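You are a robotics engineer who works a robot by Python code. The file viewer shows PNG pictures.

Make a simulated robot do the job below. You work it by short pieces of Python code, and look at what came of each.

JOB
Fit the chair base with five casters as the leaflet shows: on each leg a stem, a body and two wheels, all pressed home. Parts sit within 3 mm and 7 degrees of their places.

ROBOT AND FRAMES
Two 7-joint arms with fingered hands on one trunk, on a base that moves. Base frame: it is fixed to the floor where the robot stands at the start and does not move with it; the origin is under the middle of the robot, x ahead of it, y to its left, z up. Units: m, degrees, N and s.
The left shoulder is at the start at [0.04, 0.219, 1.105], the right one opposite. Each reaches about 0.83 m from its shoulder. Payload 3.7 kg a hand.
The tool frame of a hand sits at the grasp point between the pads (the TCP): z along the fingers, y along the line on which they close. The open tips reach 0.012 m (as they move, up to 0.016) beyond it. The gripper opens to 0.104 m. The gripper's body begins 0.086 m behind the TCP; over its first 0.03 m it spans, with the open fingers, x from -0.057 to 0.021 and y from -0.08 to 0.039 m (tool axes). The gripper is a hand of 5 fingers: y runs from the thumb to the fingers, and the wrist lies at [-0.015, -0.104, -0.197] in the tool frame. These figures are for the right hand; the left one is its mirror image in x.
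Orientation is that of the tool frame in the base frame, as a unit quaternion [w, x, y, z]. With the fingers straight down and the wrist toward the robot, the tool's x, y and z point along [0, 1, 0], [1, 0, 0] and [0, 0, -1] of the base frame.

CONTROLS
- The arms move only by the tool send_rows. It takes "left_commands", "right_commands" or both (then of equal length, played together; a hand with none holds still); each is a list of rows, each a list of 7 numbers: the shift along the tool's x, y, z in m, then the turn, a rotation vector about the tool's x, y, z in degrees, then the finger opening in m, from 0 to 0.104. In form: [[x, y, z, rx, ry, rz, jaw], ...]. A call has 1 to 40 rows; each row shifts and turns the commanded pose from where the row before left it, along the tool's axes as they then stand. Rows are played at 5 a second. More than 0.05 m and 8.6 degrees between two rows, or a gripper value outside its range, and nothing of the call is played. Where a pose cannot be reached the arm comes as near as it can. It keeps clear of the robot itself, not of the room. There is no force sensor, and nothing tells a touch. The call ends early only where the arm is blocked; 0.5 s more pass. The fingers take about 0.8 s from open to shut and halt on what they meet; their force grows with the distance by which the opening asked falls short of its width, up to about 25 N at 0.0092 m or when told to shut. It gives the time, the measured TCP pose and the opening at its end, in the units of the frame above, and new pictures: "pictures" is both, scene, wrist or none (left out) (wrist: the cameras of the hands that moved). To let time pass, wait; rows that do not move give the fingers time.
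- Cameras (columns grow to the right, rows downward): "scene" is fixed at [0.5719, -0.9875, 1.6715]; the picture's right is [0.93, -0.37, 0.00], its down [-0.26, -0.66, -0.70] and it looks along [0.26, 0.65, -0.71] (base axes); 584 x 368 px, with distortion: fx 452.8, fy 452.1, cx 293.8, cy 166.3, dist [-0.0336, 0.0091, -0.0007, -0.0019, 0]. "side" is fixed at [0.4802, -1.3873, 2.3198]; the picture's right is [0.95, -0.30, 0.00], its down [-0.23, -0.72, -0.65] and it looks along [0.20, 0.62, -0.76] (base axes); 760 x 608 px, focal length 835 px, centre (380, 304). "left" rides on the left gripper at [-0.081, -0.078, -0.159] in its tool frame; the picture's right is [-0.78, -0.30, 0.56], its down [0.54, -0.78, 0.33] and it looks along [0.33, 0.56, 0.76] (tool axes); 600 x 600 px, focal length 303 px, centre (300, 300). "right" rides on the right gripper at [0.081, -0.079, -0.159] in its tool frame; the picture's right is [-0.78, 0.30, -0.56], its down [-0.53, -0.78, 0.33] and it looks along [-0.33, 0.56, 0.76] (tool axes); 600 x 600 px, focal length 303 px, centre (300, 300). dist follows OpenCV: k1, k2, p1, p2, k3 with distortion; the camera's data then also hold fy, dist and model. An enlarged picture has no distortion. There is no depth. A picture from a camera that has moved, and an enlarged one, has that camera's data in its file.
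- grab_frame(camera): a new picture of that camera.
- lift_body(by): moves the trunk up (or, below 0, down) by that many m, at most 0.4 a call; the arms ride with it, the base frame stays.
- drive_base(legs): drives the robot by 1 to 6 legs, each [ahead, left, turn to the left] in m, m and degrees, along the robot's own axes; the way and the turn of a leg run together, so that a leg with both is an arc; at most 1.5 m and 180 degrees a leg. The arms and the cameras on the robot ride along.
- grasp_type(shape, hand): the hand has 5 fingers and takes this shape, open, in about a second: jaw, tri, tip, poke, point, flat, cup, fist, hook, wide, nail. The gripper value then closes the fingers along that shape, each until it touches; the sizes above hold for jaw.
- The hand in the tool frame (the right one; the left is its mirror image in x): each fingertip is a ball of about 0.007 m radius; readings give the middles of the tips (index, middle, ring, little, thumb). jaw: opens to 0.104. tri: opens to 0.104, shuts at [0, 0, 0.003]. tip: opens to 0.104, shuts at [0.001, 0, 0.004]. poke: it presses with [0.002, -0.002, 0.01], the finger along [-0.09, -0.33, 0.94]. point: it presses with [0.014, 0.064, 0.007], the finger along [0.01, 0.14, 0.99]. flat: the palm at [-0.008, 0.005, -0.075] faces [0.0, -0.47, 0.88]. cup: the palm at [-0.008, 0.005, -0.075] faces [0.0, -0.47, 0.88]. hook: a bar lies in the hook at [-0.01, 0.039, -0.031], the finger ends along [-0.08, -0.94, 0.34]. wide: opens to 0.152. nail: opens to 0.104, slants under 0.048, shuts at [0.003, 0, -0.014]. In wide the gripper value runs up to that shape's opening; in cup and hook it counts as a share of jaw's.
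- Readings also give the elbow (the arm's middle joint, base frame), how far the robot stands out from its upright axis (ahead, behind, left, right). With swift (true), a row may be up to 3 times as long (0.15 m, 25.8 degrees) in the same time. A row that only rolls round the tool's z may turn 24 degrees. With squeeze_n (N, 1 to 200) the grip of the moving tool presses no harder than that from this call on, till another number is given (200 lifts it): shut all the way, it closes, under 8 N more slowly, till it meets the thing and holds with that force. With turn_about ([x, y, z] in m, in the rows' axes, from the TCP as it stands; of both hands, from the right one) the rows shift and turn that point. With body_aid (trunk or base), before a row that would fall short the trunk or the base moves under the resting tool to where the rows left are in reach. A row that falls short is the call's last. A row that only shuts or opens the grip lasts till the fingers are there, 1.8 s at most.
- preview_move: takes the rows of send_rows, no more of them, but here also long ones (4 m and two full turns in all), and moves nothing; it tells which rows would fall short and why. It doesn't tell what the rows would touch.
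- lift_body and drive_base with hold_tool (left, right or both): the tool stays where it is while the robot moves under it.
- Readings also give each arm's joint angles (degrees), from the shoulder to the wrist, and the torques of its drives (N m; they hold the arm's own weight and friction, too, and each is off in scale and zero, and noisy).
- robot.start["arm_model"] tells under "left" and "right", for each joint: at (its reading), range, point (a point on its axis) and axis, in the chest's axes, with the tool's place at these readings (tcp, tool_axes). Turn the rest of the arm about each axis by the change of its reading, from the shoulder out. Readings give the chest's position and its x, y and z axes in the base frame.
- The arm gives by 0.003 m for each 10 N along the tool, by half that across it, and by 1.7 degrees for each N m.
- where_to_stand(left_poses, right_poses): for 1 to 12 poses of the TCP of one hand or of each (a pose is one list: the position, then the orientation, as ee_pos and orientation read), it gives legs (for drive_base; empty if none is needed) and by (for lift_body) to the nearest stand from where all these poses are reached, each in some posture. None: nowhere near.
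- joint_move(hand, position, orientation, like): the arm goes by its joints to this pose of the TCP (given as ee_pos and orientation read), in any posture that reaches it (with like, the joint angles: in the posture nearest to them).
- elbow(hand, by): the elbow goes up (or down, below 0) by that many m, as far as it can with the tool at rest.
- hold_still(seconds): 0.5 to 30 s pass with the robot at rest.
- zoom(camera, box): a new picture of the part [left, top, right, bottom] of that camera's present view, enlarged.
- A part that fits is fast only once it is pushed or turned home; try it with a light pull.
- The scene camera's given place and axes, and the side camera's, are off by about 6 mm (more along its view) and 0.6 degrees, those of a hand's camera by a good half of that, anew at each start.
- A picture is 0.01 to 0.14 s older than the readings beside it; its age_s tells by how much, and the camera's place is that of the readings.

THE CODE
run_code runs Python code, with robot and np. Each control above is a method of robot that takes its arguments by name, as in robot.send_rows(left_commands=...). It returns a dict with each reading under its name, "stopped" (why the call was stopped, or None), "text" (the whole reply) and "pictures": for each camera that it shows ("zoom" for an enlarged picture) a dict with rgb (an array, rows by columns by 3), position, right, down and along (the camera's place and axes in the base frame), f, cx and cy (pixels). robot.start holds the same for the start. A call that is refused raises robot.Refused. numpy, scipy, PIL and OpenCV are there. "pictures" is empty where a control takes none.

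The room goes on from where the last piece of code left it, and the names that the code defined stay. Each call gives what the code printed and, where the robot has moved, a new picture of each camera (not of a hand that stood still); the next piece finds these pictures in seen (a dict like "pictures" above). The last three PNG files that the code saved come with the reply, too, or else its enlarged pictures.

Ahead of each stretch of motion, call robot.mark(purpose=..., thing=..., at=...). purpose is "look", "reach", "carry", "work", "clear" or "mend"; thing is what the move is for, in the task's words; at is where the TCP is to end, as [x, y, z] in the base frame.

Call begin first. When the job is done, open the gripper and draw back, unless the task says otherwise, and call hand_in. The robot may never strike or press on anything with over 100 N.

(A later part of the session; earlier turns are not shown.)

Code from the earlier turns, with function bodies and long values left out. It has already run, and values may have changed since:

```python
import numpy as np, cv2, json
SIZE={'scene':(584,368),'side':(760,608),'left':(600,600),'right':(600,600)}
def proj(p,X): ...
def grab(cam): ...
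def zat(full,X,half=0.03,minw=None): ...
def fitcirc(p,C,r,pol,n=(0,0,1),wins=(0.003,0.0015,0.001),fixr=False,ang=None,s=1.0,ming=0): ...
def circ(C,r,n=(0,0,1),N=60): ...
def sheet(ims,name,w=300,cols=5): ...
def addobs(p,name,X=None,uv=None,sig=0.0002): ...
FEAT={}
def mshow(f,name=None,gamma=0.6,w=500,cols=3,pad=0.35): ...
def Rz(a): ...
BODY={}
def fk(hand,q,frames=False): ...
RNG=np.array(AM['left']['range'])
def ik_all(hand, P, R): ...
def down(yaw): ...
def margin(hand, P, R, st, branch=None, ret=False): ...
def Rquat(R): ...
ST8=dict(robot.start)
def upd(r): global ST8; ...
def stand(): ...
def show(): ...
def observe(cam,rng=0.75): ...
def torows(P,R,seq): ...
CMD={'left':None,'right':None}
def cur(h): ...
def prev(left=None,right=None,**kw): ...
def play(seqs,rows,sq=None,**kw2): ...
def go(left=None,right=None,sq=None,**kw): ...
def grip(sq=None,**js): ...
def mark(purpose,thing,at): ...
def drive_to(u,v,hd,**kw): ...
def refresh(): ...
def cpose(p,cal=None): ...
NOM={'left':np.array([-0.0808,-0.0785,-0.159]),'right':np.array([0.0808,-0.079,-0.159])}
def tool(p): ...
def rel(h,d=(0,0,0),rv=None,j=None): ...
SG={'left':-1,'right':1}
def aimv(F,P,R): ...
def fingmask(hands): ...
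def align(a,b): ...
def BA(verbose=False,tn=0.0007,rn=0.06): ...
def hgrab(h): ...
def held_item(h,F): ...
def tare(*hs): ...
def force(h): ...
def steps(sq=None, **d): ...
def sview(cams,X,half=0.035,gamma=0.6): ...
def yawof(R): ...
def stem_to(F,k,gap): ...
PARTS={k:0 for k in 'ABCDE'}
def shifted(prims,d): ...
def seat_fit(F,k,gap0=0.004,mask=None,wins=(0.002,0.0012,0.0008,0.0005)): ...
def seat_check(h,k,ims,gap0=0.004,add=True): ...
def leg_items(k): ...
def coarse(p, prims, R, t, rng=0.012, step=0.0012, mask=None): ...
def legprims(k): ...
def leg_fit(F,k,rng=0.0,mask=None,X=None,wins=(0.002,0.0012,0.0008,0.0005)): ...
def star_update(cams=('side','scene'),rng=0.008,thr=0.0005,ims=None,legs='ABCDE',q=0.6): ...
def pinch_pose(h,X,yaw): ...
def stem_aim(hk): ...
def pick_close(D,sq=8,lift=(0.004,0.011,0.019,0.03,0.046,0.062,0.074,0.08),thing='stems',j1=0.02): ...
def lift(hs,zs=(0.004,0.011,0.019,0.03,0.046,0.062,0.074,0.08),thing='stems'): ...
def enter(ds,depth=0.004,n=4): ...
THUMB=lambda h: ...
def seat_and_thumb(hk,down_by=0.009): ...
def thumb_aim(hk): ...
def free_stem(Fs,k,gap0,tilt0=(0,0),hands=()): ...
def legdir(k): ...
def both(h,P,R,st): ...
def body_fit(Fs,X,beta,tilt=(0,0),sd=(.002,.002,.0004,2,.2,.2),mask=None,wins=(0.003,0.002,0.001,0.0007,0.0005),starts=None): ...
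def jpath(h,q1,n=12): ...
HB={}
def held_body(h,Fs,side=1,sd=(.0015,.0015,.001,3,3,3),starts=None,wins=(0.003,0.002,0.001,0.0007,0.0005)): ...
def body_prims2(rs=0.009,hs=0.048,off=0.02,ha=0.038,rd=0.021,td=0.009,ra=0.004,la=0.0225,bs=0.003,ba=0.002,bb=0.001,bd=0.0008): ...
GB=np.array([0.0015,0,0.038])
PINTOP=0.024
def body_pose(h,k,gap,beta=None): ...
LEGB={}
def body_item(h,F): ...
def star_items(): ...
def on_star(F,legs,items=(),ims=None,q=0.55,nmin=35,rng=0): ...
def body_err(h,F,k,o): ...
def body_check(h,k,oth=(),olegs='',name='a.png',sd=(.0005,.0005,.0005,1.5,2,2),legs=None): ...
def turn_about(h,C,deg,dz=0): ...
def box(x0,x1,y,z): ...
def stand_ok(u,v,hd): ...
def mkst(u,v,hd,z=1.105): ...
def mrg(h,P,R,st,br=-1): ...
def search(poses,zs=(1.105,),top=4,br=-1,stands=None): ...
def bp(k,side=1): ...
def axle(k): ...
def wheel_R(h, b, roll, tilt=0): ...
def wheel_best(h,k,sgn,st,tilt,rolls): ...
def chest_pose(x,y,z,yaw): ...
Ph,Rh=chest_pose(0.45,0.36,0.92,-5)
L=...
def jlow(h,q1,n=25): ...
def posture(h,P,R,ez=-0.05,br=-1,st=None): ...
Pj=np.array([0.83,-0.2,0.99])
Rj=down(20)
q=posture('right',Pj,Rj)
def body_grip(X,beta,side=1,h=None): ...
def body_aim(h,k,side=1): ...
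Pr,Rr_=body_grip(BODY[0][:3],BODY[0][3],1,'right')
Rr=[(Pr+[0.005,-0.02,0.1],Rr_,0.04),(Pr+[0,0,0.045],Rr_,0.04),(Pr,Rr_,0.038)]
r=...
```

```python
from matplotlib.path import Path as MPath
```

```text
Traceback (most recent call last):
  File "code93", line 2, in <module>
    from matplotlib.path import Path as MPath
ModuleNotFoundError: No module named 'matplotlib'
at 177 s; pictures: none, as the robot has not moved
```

```python
HPOLY={'right':[(400,230),(362,248),(330,290),(322,335),(322,360),(311,380),(303,405),(308,432),(335,443),(410,405),(425,452),(470,512),(505,600),(600,600),(600,335),(480,270)],
       'left':[(205,249),(228,268),(245,300),(240,335),(255,355),(274,388),(281,420),(270,443),(240,447),(180,411),(142,492),(92,562),(72,600),(0,600),(0,366),(110,292),(170,252)]}
HMASK={}
for h in HPOLY:
    m_=np.zeros((600,600),np.uint8); cv2.fillPoly(m_,[np.array(HPOLY[h],np.int32)],1); HMASK[h]=m_
_fm=fingmask
def fingmask(hands):
    m0=_fm(hands)
    def m(p,o,W,Pl):
        v=m0(p,o,W,Pl)
        if p['cam'] in HMASK:
            c=(W-o)@cpose(p)[1]; uv=np.clip(302.7*c[:,:2]/c[:,2:]+300,0,599).astype(int); v&=HMASK[p['cam']][uv[:,1],uv[:,0]]==0
        return v
    return m
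def body_aim(h,k,side=1):
    F=hgrab(h);observe(h,0.42);BA();refresh(); P,R=tool(F)
    f=body_fit([F],BODY[k][:3],BODY[k][3],sd=(.002,.002,.0002,1,.1,.1),mask=fingmask([(P,R,ST8[h+'_fingertips'],[0,4])]))
    Pt,Rt=body_grip(f['x'][:3],f['x'][3],side,h)
    print(h,f['x'],((f['x'][:3]-BODY[k][:3])*1000).round(1),f['n'],f['N'],'move',((Pt-P)*1000).round(1),'yaw',round((yawof(Rt)-yawof(R)+180)%360-180,1)); return Pt-P,f
FR=hgrab('right'); p=zat(FR,FEAT['wf0'],0.033); f1=fitcirc(p,FEAT['wf0'],0.0214,-1,wins=(0.004,0.002,0.001,0.0007)); f2=fitcirc(p,f1['C'],0.0167,1,wins=(0.001,0.0007)); print(f1['C']-FEAT['wf0'],f1['r'],f1['n'],f2['r'],f2['n'],f2['C']-f1['C'])
observe('side',3);observe('left',0.45)
d,f=body_aim('right',0); mshow(f,'a.png',w=600,pad=0.4,gamma=0.5)
```

```text
[0.0004 0.0006 0.    ] 0.02121744737559296 118 0.016693151277134825 99 [ 0.0002 -0.0002  0.    ]
side wn0(-0.2,-0.3) wf0(-0.2,-0.3) wn1(-0.1,-0.1) wn2(-0.1,-0.1) wn3(0.0,-0.0)
left wn1(0.3,0.3) wf1(0.6,0.5) wn2(0.2,0.5) wf2(0.3,0.5) wf3(0.3,0.6)
right 
right [  0.7857  -0.0239   0.7462 -82.2839   0.0503  -0.0165] [0.2 0.9 0. ] 94 136 move [0.1 0.6 1.4] yaw -0.4
at 177 s; pictures: a.png
```

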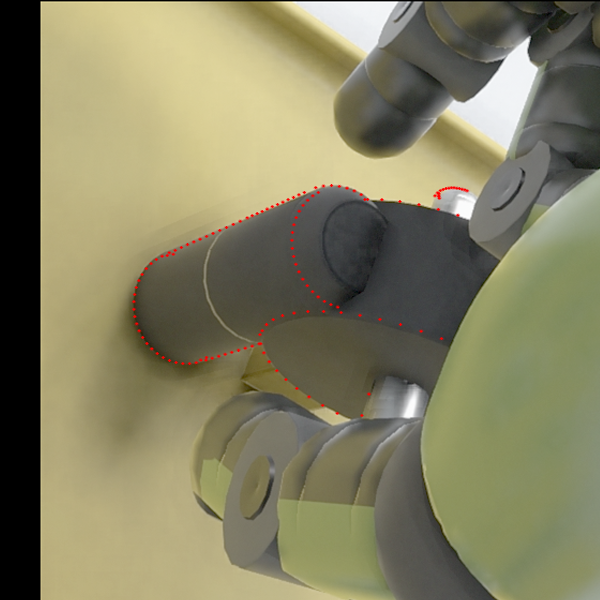

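```python
def obs_wheel(full,name,wins=(0.004,0.002,0.001,0.0007)):
    X=FEAT[name]; uv=proj(full,circ(X,0.025)); W,Hh=SIZE[full['cam']]
    if uv.min()<2 or uv[:,0].max()>W-2 or uv[:,1].max()>Hh-2: return None
    p=zat(full,X,0.033)
    if p is None: return None
    f1=fitcirc(p,X,0.0214,-1,wins=wins)
    if f1 is None: return None
    f2=fitcirc(p,f1['C'],0.0167,1,wins=(0.001,0.0007))
    if f2 is None or f1['n']<85 or f2['n']<75 or abs(f1['r']-0.0213)>0.0005 or np.linalg.norm(f1['C']-f2['C'])>0.00045: return None
    addobs(p,name,f1['C'],sig=0.00014); return f1['C']-X,f1['r']
r=pick_close({'right':d},sq=25,j1=0.03); assert 0.011<r['right_finger_gap']<0.019
r=lift(['right'],zs=(0.004,0.011,0.02,0.033,0.052,0.075,0.095,0.105,0.11),thing='body')
FR=hgrab('right');observe('right',0.42);FL=hgrab('left');BA()
o,f=held_body('right',[FR,FL]); HB['right']=o; sheet(mshow(f,w=500,pad=0.3,gamma=0.5),'a.png',500,3)
Pr,Rr_=body_pose('right','C',0.005); print(Pr,yawof(Rr_))
Rr=[(np.array([0.90,-0.28,0.90]),down(15),0),(Pr+[-0.02,0.05,0.045],Rr_,0),(Pr+[0,0,0.022],Rr_,0),(Pr,Rr_,0)]
r=prev(None,Rr,dec=6)
```

```text
right at [ 0.7844 -0.0259  0.7881] err mm [-1.6  0.5 -1. ] deg [-0.17  0.15  0.02] gap 0.0189 t 178.3
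right [[0.0008, 0.0138, 0.0033], [-0.0007, -0.0132, 0.0014]]
right at [ 0.7869 -0.0267  0.8971] err mm [ 0.9 -0.3 -2. ] deg [-0.01  0.16 -0.07] gap 0.0175 t 180.7
right wf0(0.4,0.4) wf1(0.4,0.4)
right shift [-0.5  1.4  1. ] roll,pitch,yaw [-0.7  2.5 -3.2] socket in tool [ 5.4 -0.6 40.4] up [ 0.02  -0.041  0.999] 162 278
[ 1.0714 -0.7038  0.8457] 42.16214487381087
23 rows: every row is in reach
right fingertips at the last pose, as now bent (base frame): [[1.081, -0.695, 0.842], [1.073, -0.711, 0.904], [1.082, -0.724, 0.911], [1.089, -0.734, 0.917], [1.059, -0.713, 0.842]]
at 181 s; pictures: scene, right, side, a.png
```

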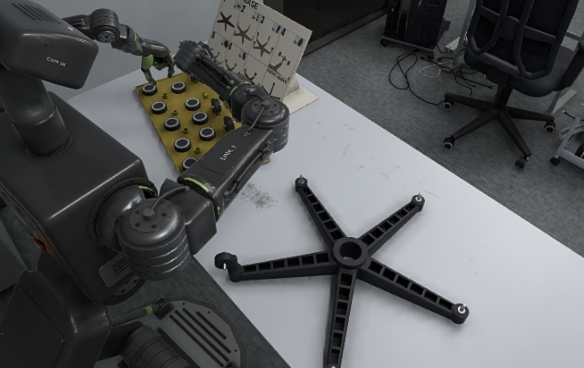

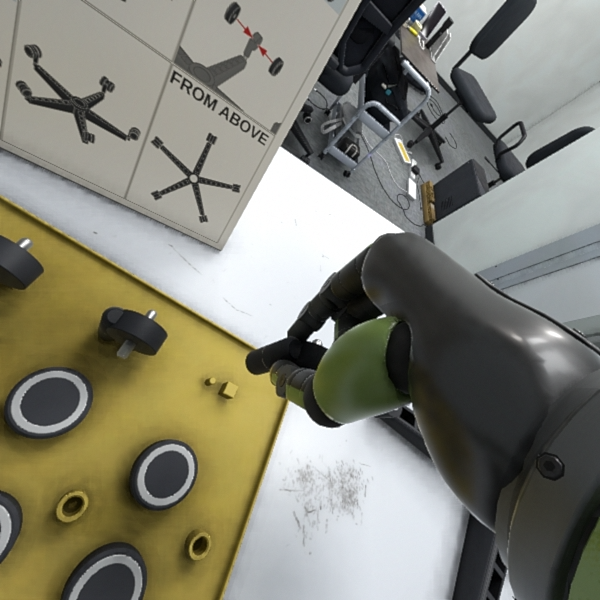

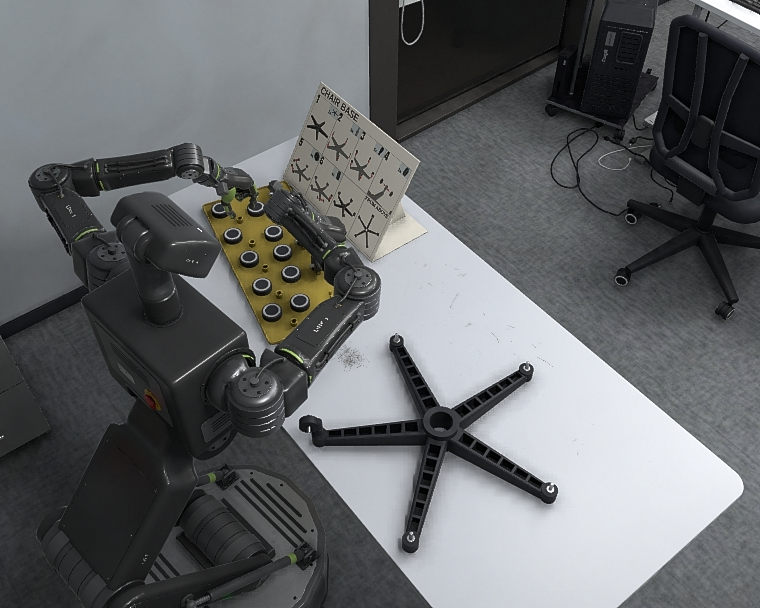

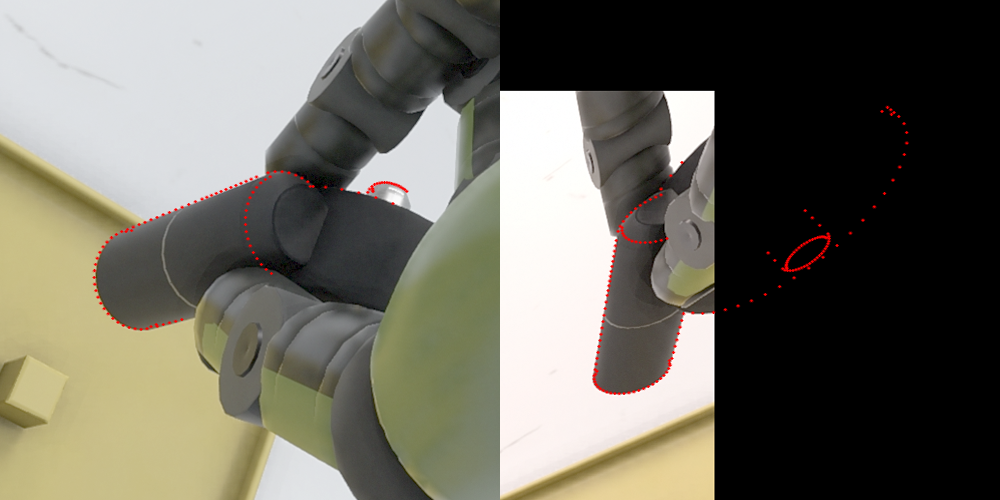

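```python
import inspect, time
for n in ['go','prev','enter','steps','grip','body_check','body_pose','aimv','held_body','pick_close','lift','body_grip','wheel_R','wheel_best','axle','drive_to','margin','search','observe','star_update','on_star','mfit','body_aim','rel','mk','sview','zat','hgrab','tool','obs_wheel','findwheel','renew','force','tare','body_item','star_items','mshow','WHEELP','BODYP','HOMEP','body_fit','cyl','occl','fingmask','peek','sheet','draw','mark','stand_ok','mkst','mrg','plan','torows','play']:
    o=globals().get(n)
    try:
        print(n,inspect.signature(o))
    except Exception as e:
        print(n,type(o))
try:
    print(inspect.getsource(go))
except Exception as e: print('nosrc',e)
print(Pr,Rr_); print([ (np.round(w[0],3),round(yawof(w[1]),1),w[2]) for w in Rr])
print(HB,LEGB,PARTS)
```

```text
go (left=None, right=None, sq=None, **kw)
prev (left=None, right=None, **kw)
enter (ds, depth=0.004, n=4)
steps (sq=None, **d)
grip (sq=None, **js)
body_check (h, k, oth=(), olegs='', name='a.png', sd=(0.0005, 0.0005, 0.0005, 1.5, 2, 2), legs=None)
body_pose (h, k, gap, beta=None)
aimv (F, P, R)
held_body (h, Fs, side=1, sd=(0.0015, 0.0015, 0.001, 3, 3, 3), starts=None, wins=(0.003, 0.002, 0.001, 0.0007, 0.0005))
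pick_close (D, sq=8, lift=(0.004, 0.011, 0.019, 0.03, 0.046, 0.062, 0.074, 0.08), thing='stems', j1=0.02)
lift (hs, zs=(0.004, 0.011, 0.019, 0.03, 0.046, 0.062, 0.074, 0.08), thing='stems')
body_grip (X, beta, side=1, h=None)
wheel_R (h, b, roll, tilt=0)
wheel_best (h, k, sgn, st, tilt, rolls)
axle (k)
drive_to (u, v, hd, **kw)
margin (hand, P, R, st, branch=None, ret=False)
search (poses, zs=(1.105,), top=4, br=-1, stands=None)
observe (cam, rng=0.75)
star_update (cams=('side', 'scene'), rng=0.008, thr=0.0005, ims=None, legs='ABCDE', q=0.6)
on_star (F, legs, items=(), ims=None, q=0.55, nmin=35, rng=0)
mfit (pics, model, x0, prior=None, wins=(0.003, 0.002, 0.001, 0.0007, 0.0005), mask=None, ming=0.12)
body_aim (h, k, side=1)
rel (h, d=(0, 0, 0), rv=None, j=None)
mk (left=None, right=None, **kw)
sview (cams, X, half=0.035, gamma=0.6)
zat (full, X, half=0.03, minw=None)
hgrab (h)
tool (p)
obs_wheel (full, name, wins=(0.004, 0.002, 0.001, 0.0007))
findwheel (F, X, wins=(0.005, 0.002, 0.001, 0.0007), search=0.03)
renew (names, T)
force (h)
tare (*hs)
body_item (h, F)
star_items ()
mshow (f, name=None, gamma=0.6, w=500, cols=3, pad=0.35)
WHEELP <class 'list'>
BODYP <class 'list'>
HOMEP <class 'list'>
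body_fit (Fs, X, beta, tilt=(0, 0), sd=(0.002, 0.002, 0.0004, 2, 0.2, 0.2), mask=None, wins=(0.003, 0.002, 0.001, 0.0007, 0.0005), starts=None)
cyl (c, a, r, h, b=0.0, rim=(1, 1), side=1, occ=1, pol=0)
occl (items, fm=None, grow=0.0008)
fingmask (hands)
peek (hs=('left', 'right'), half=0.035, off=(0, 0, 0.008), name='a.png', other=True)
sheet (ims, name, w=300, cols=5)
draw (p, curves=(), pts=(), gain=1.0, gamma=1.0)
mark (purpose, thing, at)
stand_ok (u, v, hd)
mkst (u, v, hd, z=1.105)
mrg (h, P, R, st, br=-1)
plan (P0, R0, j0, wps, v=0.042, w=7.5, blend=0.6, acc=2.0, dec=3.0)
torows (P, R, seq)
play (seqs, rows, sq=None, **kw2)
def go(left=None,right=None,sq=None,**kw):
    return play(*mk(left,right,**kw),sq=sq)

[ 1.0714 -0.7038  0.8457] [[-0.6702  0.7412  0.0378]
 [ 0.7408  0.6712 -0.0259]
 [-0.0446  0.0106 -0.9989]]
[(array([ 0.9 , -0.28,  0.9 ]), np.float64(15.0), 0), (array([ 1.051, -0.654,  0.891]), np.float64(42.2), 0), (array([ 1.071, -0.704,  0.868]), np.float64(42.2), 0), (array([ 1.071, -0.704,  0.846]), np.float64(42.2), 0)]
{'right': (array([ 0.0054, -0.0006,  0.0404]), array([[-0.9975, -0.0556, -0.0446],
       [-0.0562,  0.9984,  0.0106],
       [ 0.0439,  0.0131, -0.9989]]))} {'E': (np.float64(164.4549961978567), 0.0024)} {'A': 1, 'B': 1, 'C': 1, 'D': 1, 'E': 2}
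at 181 s; pictures: none, as the robot has not moved
```

```python
mark('carry','body',Pr); r=go(None,Rr,dec=6)
F,o,d=body_check('right','C',['side','scene'])
```

```text
right at [ 1.0708 -0.7045  0.8464] err mm [-0.6 -0.7  0.7] deg [-0.05 -0.16 -0.1 ] gap 0.0159 t 186.4
right C [-0.7  0.3] 124 156  | 
right shift [-0.5  0.4 -0.6] roll,pitch,yaw [-0.   2.4  1.8] socket in tool [ 7.7 -0.7 40.8] up [ 0.025 -0.03   0.999] 233 500
right C socket - pin top [-1.8  0.1  4. ] up [ 0.025 -0.03   0.999] yaw off 1.8
at 186 s; pictures: scene, right, side, a.png
```

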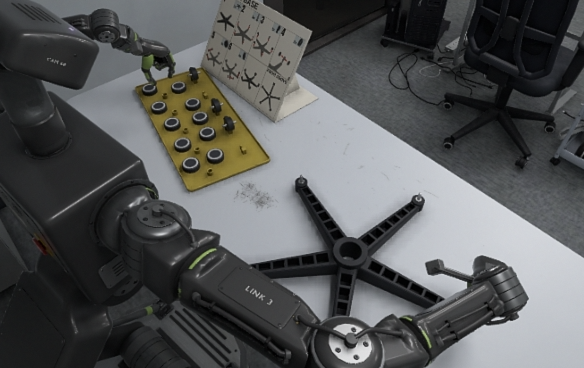

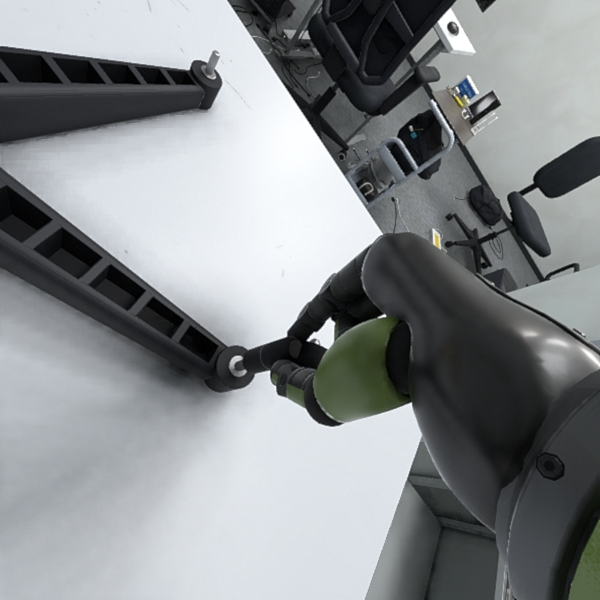

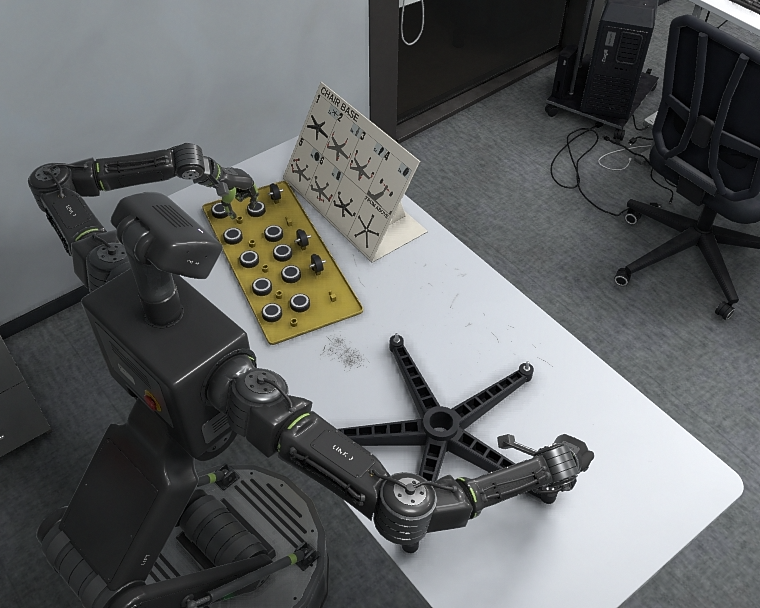

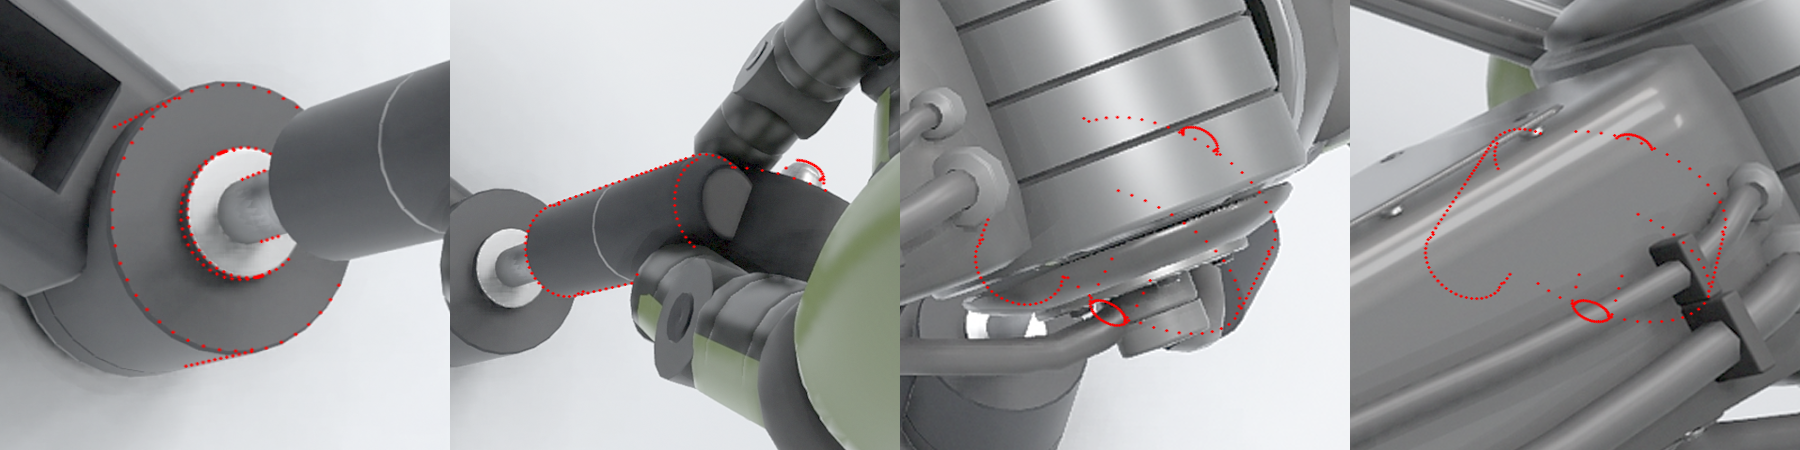

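```python
F,o,d=body_check('right','C',[],sd=(.0005,.0005,.0005,2,3,2))
ims=sview(['left'],FEAT['hC']+[0,0,0.04],0.06)
print(len(ims))
if ims: sheet(ims,'b.png',500,1)
```

```text
right C [-0.1  0. ] 119 156  | 
right shift [-0.3  0.4 -0.4] roll,pitch,yaw [-0.6  2.7  0.7] socket in tool [ 7.7 -0.9 40.6] up [ 0.035 -0.027  0.999] 97 117
right C socket - pin top [-1.9  0.   4.2] up [ 0.035 -0.027  0.999] yaw off 0.6
0
at 186 s; pictures: a.png
```

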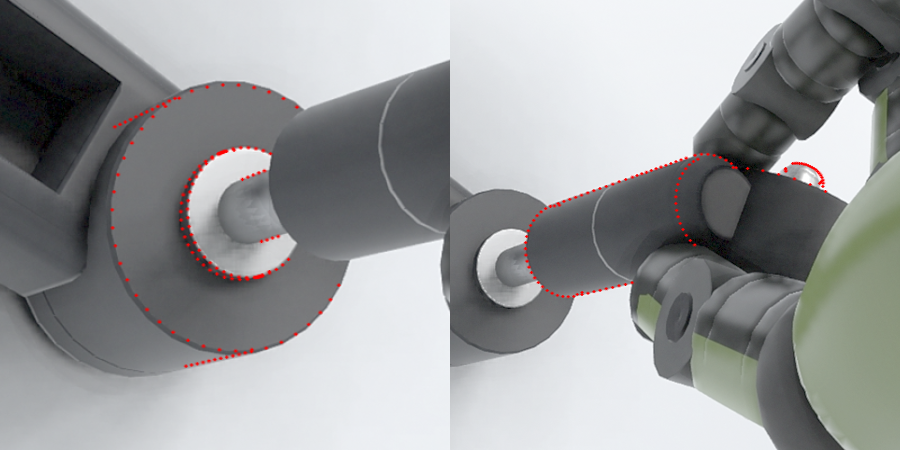

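```python
HB['right']=o
P,R=aimv(F,*body_pose('right','C',0.002)); print(P-cur('right')[0])
mark('carry','body',P); go(None,[(P,R,0)])
F,o,d=body_check('right','C',[],sd=(.0004,.0004,.0004,1.5,2,1.5))
```

```text
[ 0.0005  0.001  -0.002 ]
right at [ 1.0711 -0.704   0.8437] err mm [-0.8 -1.3  0. ] deg [0.15 0.16 0.05] gap 0.0159 t 186.8
right C [-0.8 -1.3] 121 150  | 
right shift [ 0.2 -0.2  0. ] roll,pitch,yaw [-0.2 -0.2  1.7] socket in tool [ 7.3 -1.1 40.6] up [ 0.007 -0.002  1.   ] 89 111
right C socket - pin top [-0.7  0.6  2.2] up [ 0.007 -0.002  1.   ] yaw off 1.9
at 187 s; pictures: scene, side, a.png
```

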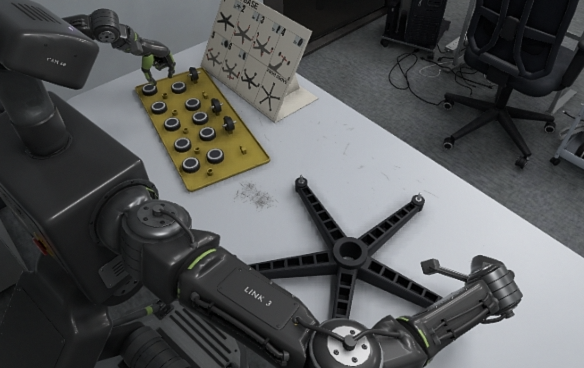

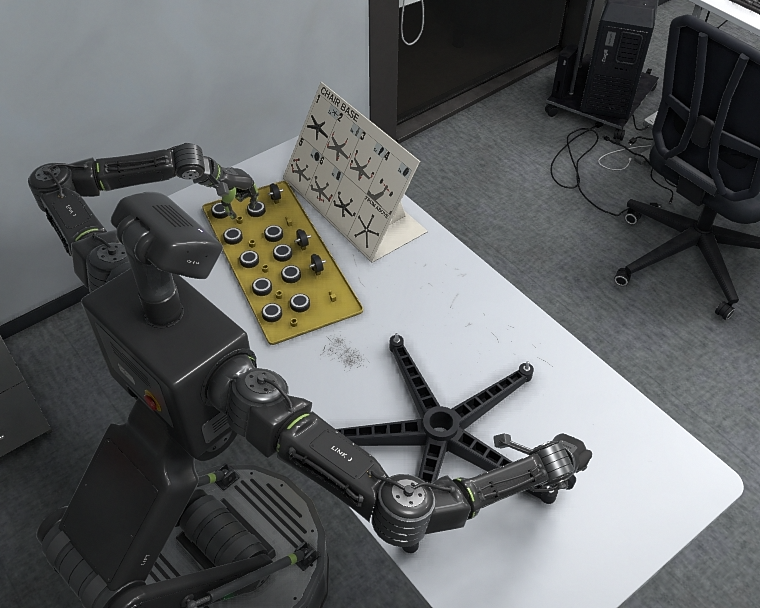

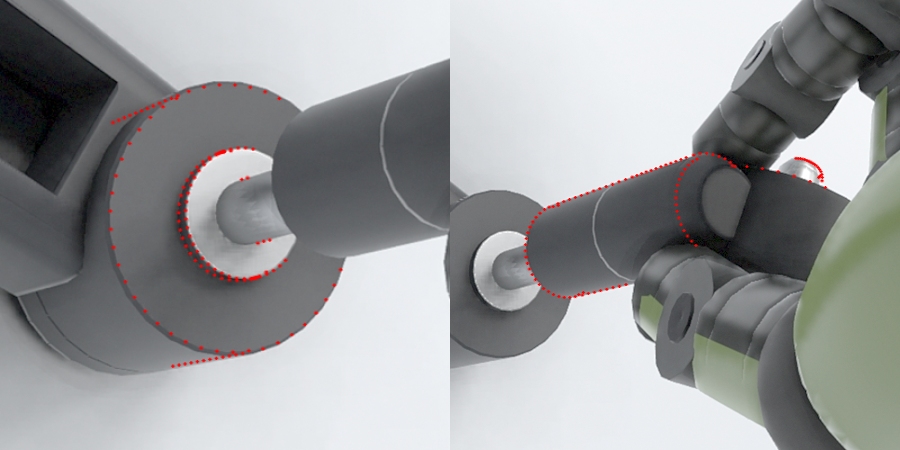

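```python
HB['right']=o
mark('work','body',cur('right')[0]-[0,0,0.024]); enter({'right':d},depth=0.005)
F,o,d=body_check('right','C',[],sd=(.0004,.0004,.0004,1.5,2,1.5))
```

```text
right at [ 1.072  -0.7031  0.8358] err mm [-0.6  0.2 -0.7] deg [0.2  0.26 0.05] gap 0.016 t 188.1
{'right': array([ 0.7, -0.2, -0.9])}
right C [-0.2  0.5] 113 140  | 
right shift [-0.1  0.  -0.2] roll,pitch,yaw [-0.8  1.3  0.3] socket in tool [ 8.3 -1.6 40.6] up [ 0.033 -0.01   0.999] 90 111
right C socket - pin top [-0.6  0.1 -6. ] up [ 0.033 -0.01   0.999] yaw off 2.1
at 188 s; pictures: scene, right, side, a.png
```

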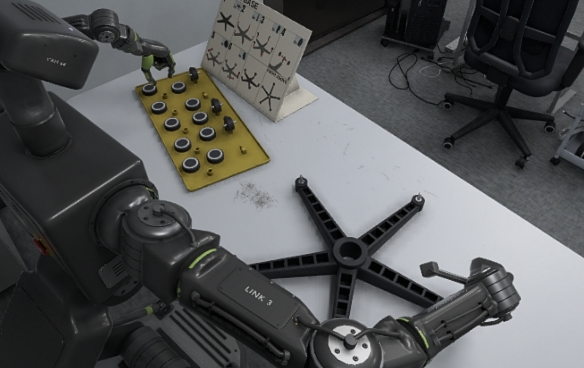

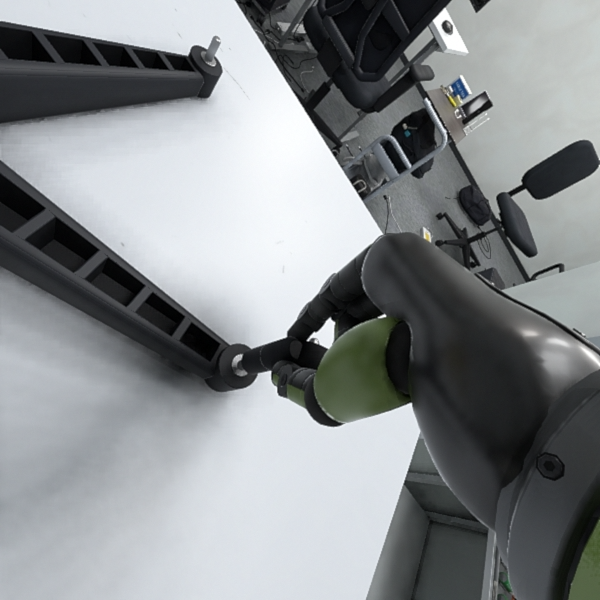

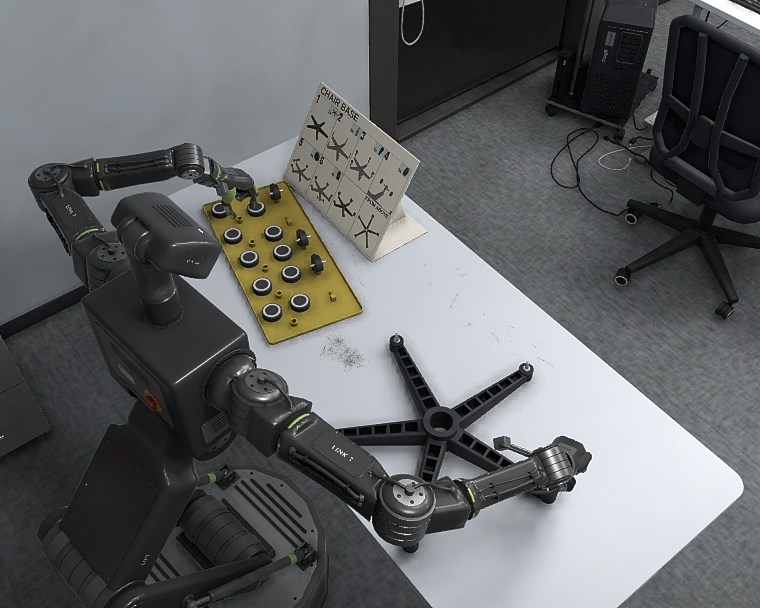

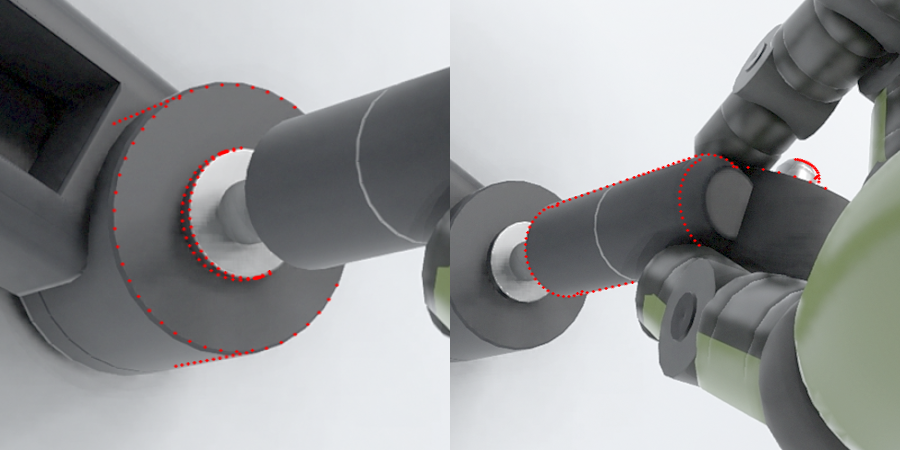

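```python
HB['right']=o
def body_slide(h,k,F,o,dz=(0.25,0.6,0.85,1.0),to=-0.0185,fy=0.6):
    # slide down to 3 mm above home; bring the grip point over its place and trim the yaw
    P,R=tool(F); X=P+R@o[0]; Rb=R@o[1]; b=np.degrees(np.arctan2(Rb[1,0],Rb[0,0])); e=(b-legdir(k)+180)%360-180
    G=X+Rb@GB; Gt=FEAT['h'+k]+[0,0,PINTOP+to]+Rz(b-fy*e)@GB; dd=Gt-G; dd[:2]*=0.7; print('slide',(dd*1000).round(1),'yaw',-fy*e)
    seqs={h:[rel(h,np.r_[dd[:2]*min(1,2*t),dd[2]*t],rv=[0,0,-fy*e*min(1,2*t)],j=0) for t in dz]}
    r=play(seqs,{h:torows(*cur(h),seqs[h])},sq=25); print(force(h))
body_slide('right','C',F,o)
F,o,d=body_check('right','C',[],sd=(.0004,.0004,.0004,1.5,2,1.5))
```

```text
slide [ -0.5   0.2 -12.5] yaw -1.2606692225162306
right at [ 1.071  -0.705   0.8224] err mm [-1.1 -1.9 -1.6] deg [-0.01  0.47 -0.09] gap 0.016 t 189.2
[ 1.4 -0.1 -2.4]
right C [-0.8 -0.6] 39 61  | 
right shift [-0. -0.  0.] roll,pitch,yaw [ 0.1 -0.1  0.4] socket in tool [ 8.2 -1.6 40.7] up [ 0.034 -0.007  0.999] 88 110
right C socket - pin top [ -1.4  -0.1 -18.3] up [ 0.034 -0.007  0.999] yaw off 1.3
at 189 s; pictures: scene, right, side, a.png
```

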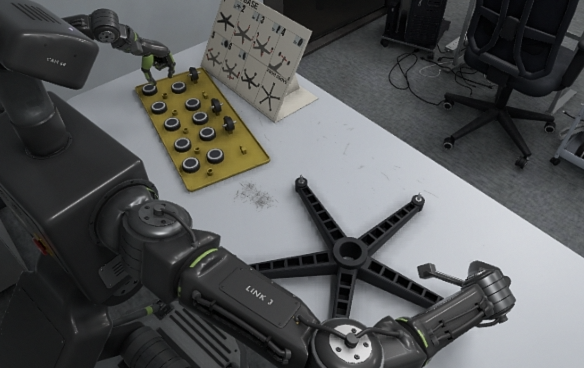

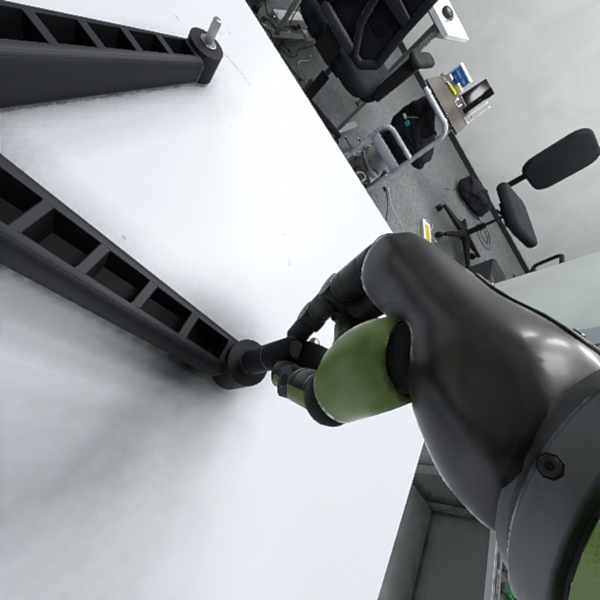

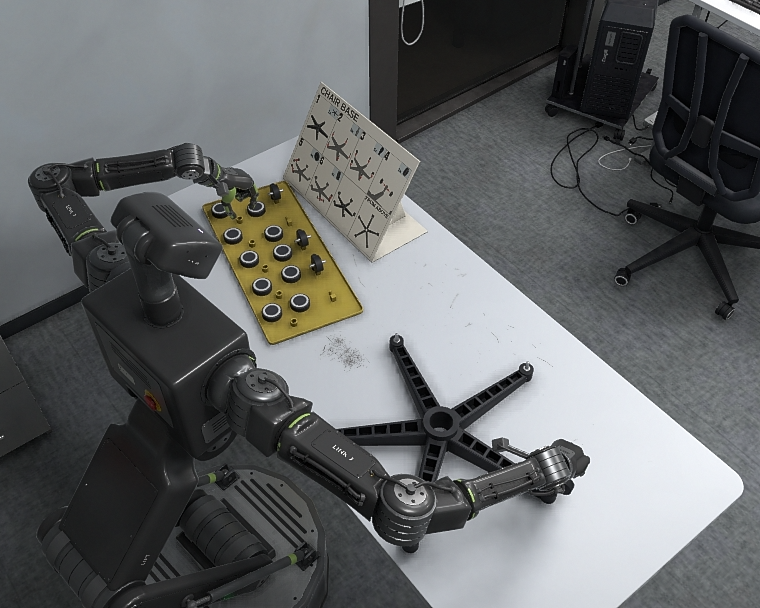

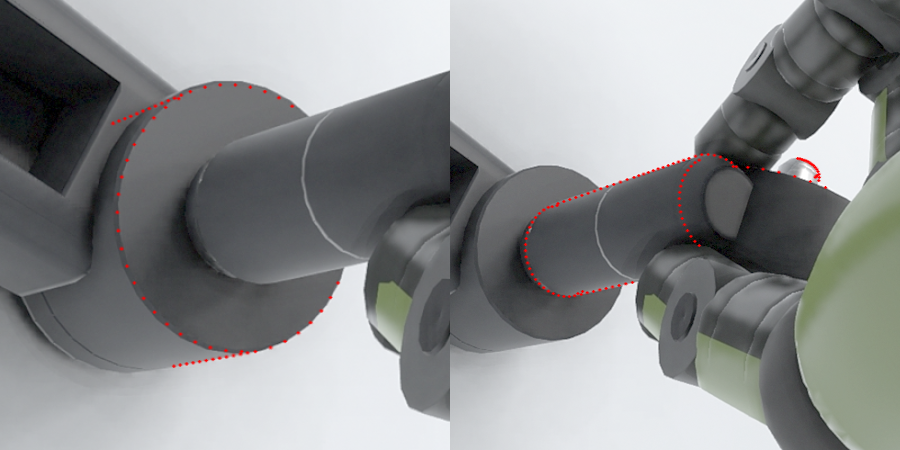

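```python
HB['right']=o
steps(sq=25,right=[[0,0,-z] for z in(0.003,0.006,0.009,0.0115,0.0115)])
F,o,d=body_check('right','C',[],sd=(.0005,.0005,.001,1.5,2.5,1.5))
```

```text
right at [ 1.0707 -0.7029  0.8187] err mm [-1.4  0.2  6.2] deg [ 0.   -0.04 -0.08] gap 0.0163 t 190.5
{'right': array([  3.7,  -1.4, -14.7])}
right C [-0.4 -0.1] 44 60  | 
right shift [ 0.2 -0.1  1. ] roll,pitch,yaw [-0.3 -1.5  2.6] socket in tool [ 6.9 -1.7 39.8] up [0.011 0.014 1.   ] 80 108
right C socket - pin top [ -0.6   0.3 -21.1] up [0.011 0.014 1.   ] yaw off 3.6
at 191 s; pictures: scene, right, side, a.png
```

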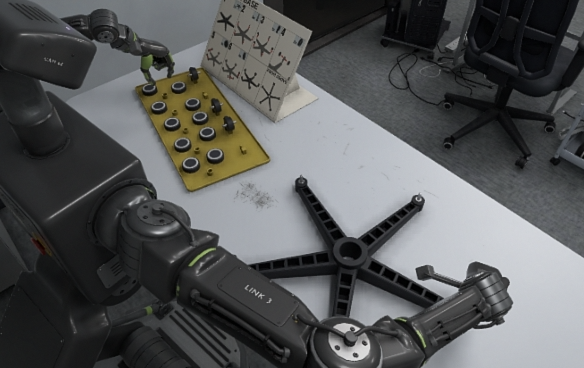

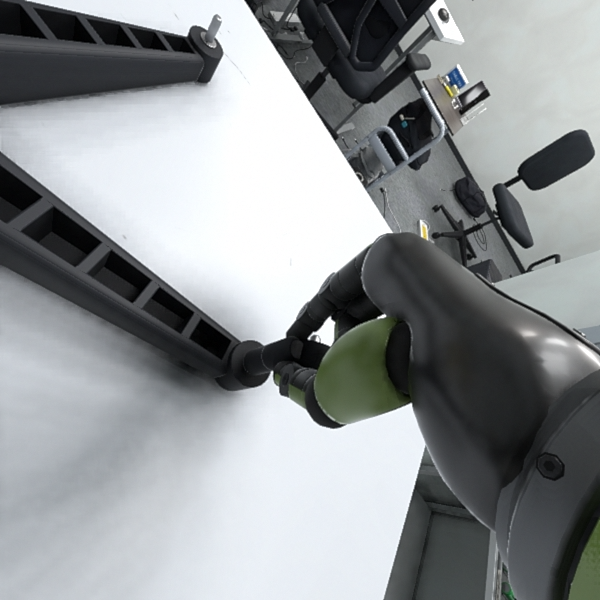

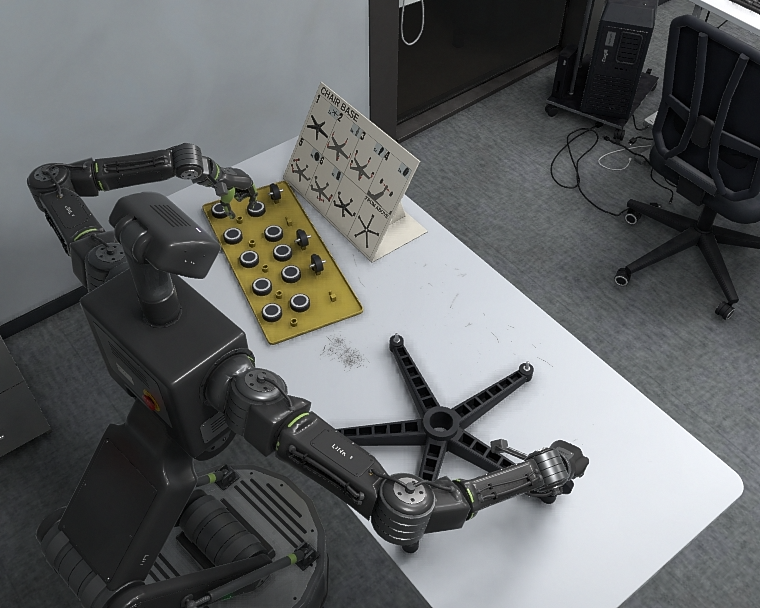

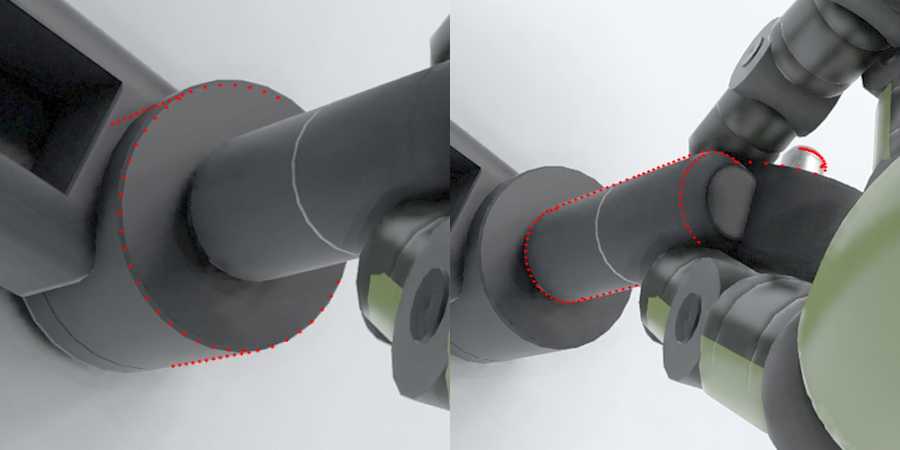

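```python
HB['right']=o
steps(sq=25,right=[[0,0,z] for z in(0.004,0.008,0.0115,0.0115)])
F,o,d=body_check('right','C',[],sd=(.0005,.0005,.001,1.5,2.5,1.5))
```

```text
right at [ 1.0711 -0.703   0.8204] err mm [-1.   0.1 -3.6] deg [-0.17  0.67 -0.1 ] gap 0.0159 t 191.4
{'right': array([ 0.8, -0.6,  6.6])}
right C [-0.1 -0.3] 42 61  | 
right shift [-0.2 -0.2 -0.6] roll,pitch,yaw [1.1 0.1 0.8] socket in tool [ 7.1 -1.3 40.3] up [0.01  0.004 1.   ] 82 104
right C socket - pin top [ -1.    0.3 -20. ] up [0.01  0.004 1.   ] yaw off 4.7
at 191 s; pictures: scene, side, a.png
```

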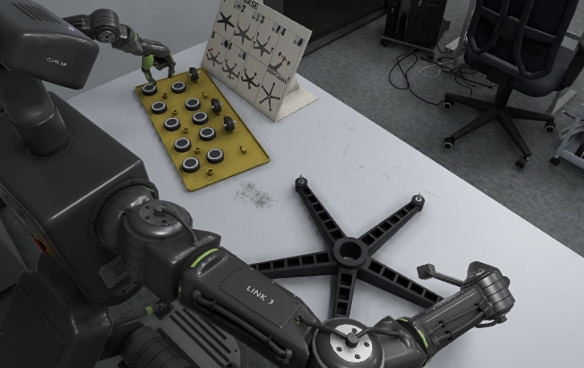

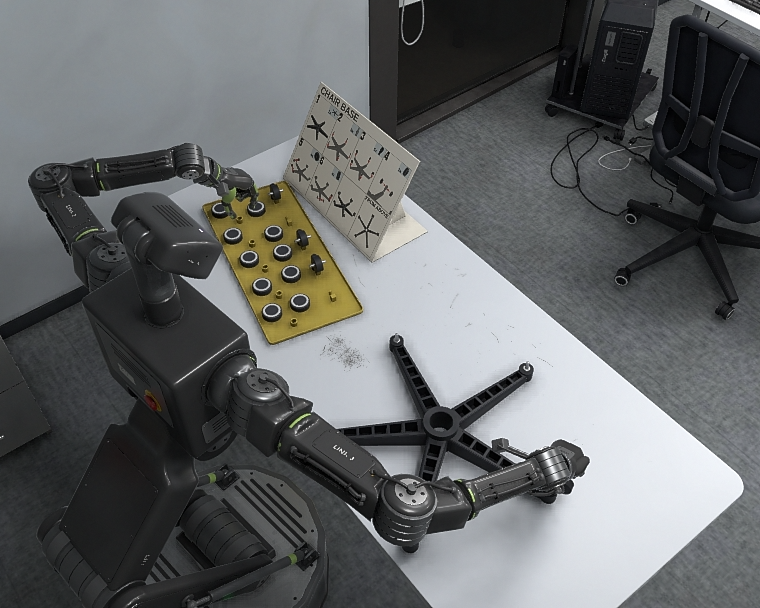

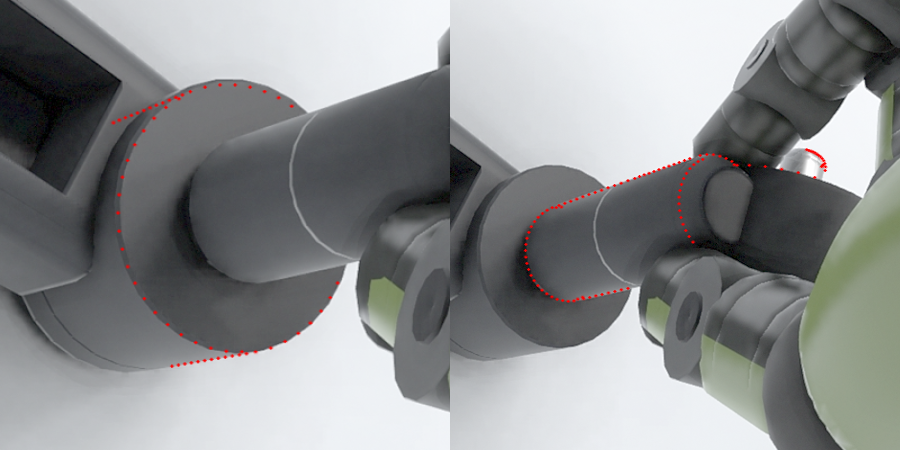

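```python
print({k:BODY[k].round(3) for k in BODY})
def bp(k,h,dz=0):
    P,R=body_grip(BODY[k][:3],BODY[k][3],1,h); return (h,P+[0,0,dz],R)
def lp(k,h,dz=0):
    P,R=body_grip(FEAT['h'+k]+[0,0,0.0024],legdir(k),1,h); return (h,P+[0,0,dz],R)
poses=[bp('b1','right'),bp('b1','right',0.08),lp('D','right'),lp('D','right',0.05),bp('b2','right'),bp('b2','right',0.08),bp('b4','left'),bp('b4','left',0.08)]
sts=[(u,v,hd) for u in(0.16,0.2,0.24,0.28) for v in np.arange(-0.48,-0.1,0.04) for hd in range(-25,40,5)]
sts=[s for s in sts if stand_ok(*s)]
print(search(poses,stands=sts,top=8))
print(search(poses[:4],stands=sts,top=8))
print(stand(),[round(mrg(h,P,R,mkst(0.24,-0.48,28))) for h,P,R in poses])
```

```text
{0: array([  0.786,  -0.025,   0.746, -81.935]), 1: array([  0.772,   0.074,   0.746, -81.921]), 2: array([  0.758,   0.173,   0.746, -81.832]), 3: array([  0.745,   0.272,   0.746, -82.058]), 4: array([  0.731,   0.371,   0.746, -82.172])}
Traceback (most recent call last):
  File "code106", line 6, in <module>
    poses=[bp('b1','right'),bp('b1','right',0.08),lp('D','right'),lp('D','right',0.05),bp('b2','right'),bp('b2','right',0.08),bp('b4','left'),bp('b4','left',0.08)]
           ~~^^^^^^^^^^^^^^
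  File "code106", line 3, in bp
    P,R=body_grip(BODY[k][:3],BODY[k][3],1,h); return (h,P+[0,0,dz],R)
                  ~~~~^^^
KeyError: 'b1'
at 191 s; pictures: none, as the robot has not moved
```

```python
poses=[bp(1,'right'),bp(1,'right',0.08),lp('D','right'),lp('D','right',0.05),bp(2,'right'),bp(2,'right',0.08),bp(4,'left'),bp(4,'left',0.08)]
sts=[(u,v,hd) for u in(0.16,0.2,0.24,0.28) for v in np.arange(-0.48,-0.1,0.04) for hd in range(-25,40,5)]
sts=[s for s in sts if stand_ok(*s)]
print(search(poses,stands=sts,top=8))
print(search(poses[:4],stands=sts,top=8))
print(stand(),[round(mrg(h,P,R,mkst(0.24,-0.48,28))) for h,P,R in poses])
```

```text
[(38, 0.16, -0.12, 30.0, 1.105), (37, 0.2, -0.12, 30.0, 1.105), (36, 0.2, -0.12, 25.0, 1.105), (36, 0.2, -0.16, 30.0, 1.105), (34, 0.2, -0.16, 35.0, 1.105), (34, 0.2, -0.2, 35.0, 1.105), (34, 0.16, -0.12, 25.0, 1.105), (34, 0.16, -0.16, 30.0, 1.105)]
[(41, 0.2, -0.12, 15.0, 1.105), (41, 0.16, -0.12, 25.0, 1.105), (41, 0.16, -0.12, 20.0, 1.105), (41, 0.16, -0.16, 25.0, 1.105), (40, 0.2, -0.12, 20.0, 1.105), (39, 0.24, -0.12, 15.0, 1.105), (39, 0.2, -0.16, 20.0, 1.105), (39, 0.16, -0.12, 35.0, 1.105)]
(0.391, -0.3714, np.float64(27.956546717083416), 1.1093) [-99, -14, -99, -99, -99, -99, -99, -99]
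at 191 s; pictures: none, as the robot has not moved
```

```python
P,R=cur('right'); mark('clear','body',P+[0,0,0.075])
seqs={'right':[rel('right',(0,0,-0.004),j=0)]}; play(seqs,{'right':torows(*cur('right'),seqs['right'])})
grip(right=0.036); LEGB['C']=(legdir('C')+2,0.0024); PARTS['C']=2; HB.pop('right')
go(None,[rel('right',(0,0,0.075),j=0.038)])
Fh=hgrab('right'); ims=[]; on_star(Fh,'C',[],ims)
Pb,Rb_=bp(1,'right',0.03)[1:]
mark('reach','body',Pb); r=drive_to(0.2,-0.16,28)
star_update(('side','scene'))
Fs=[grab('side'),grab('scene')]
f=body_fit(Fs,FEAT['hC']+[0,0,0.0024],legdir('C'),sd=(.001,.001,.001,5,.2,.2)); print(f['x'],legdir('C'),f['n'],f['N'])
sheet(mshow(f,w=450,gamma=0.5),'a.png',450,2)
```

```text
right at [ 1.0711 -0.7032  0.8202] err mm [-1.  -0.1  0.2] deg [0.04 0.33 0.17] gap 0.0159 t 191.9
right at [ 1.0699 -0.7044  0.8198] err mm [-2.2 -1.3 -0.2] deg [-0.06  0.37 -0.09] gap 0.0352 t 193.2
right at [ 1.0717 -0.7049  0.8942] err mm [-0.4 -1.8 -0.8] deg [-0.06  0.37 -0.09] gap 0.0369 t 194.6
right C [-0.2 -1. ] 45 58  | 
stand uv [ 0.2002 -0.1628  1.1091] 28.1
side A [-4.6 -3.4] 115 283 x | side B [ 0.4 -0.2] 183 283  | side C [-3.8 -3.6] 103 284 x | side D [-0.3  0.6] 188 287  | side E [8.1 4.3] 93 284 x | scene A [9.2 4.1] 110 283 x | scene B [ 0.2 -0.2] 180 282  | scene C [-4.5 -2.6] 126 284 x | scene E [-7.4 -8.6] 111 283 x | 
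star moved [0.7 0.4 0.3 0.6 0.8] turn -0.12 resid [0.1 0.  0.1]
[  1.0682  -0.7017   0.7783 -46.4775   0.0943   0.181 ] -51.19692544177444 354 487
at 197 s; pictures: scene, right, left, side, a.png
```

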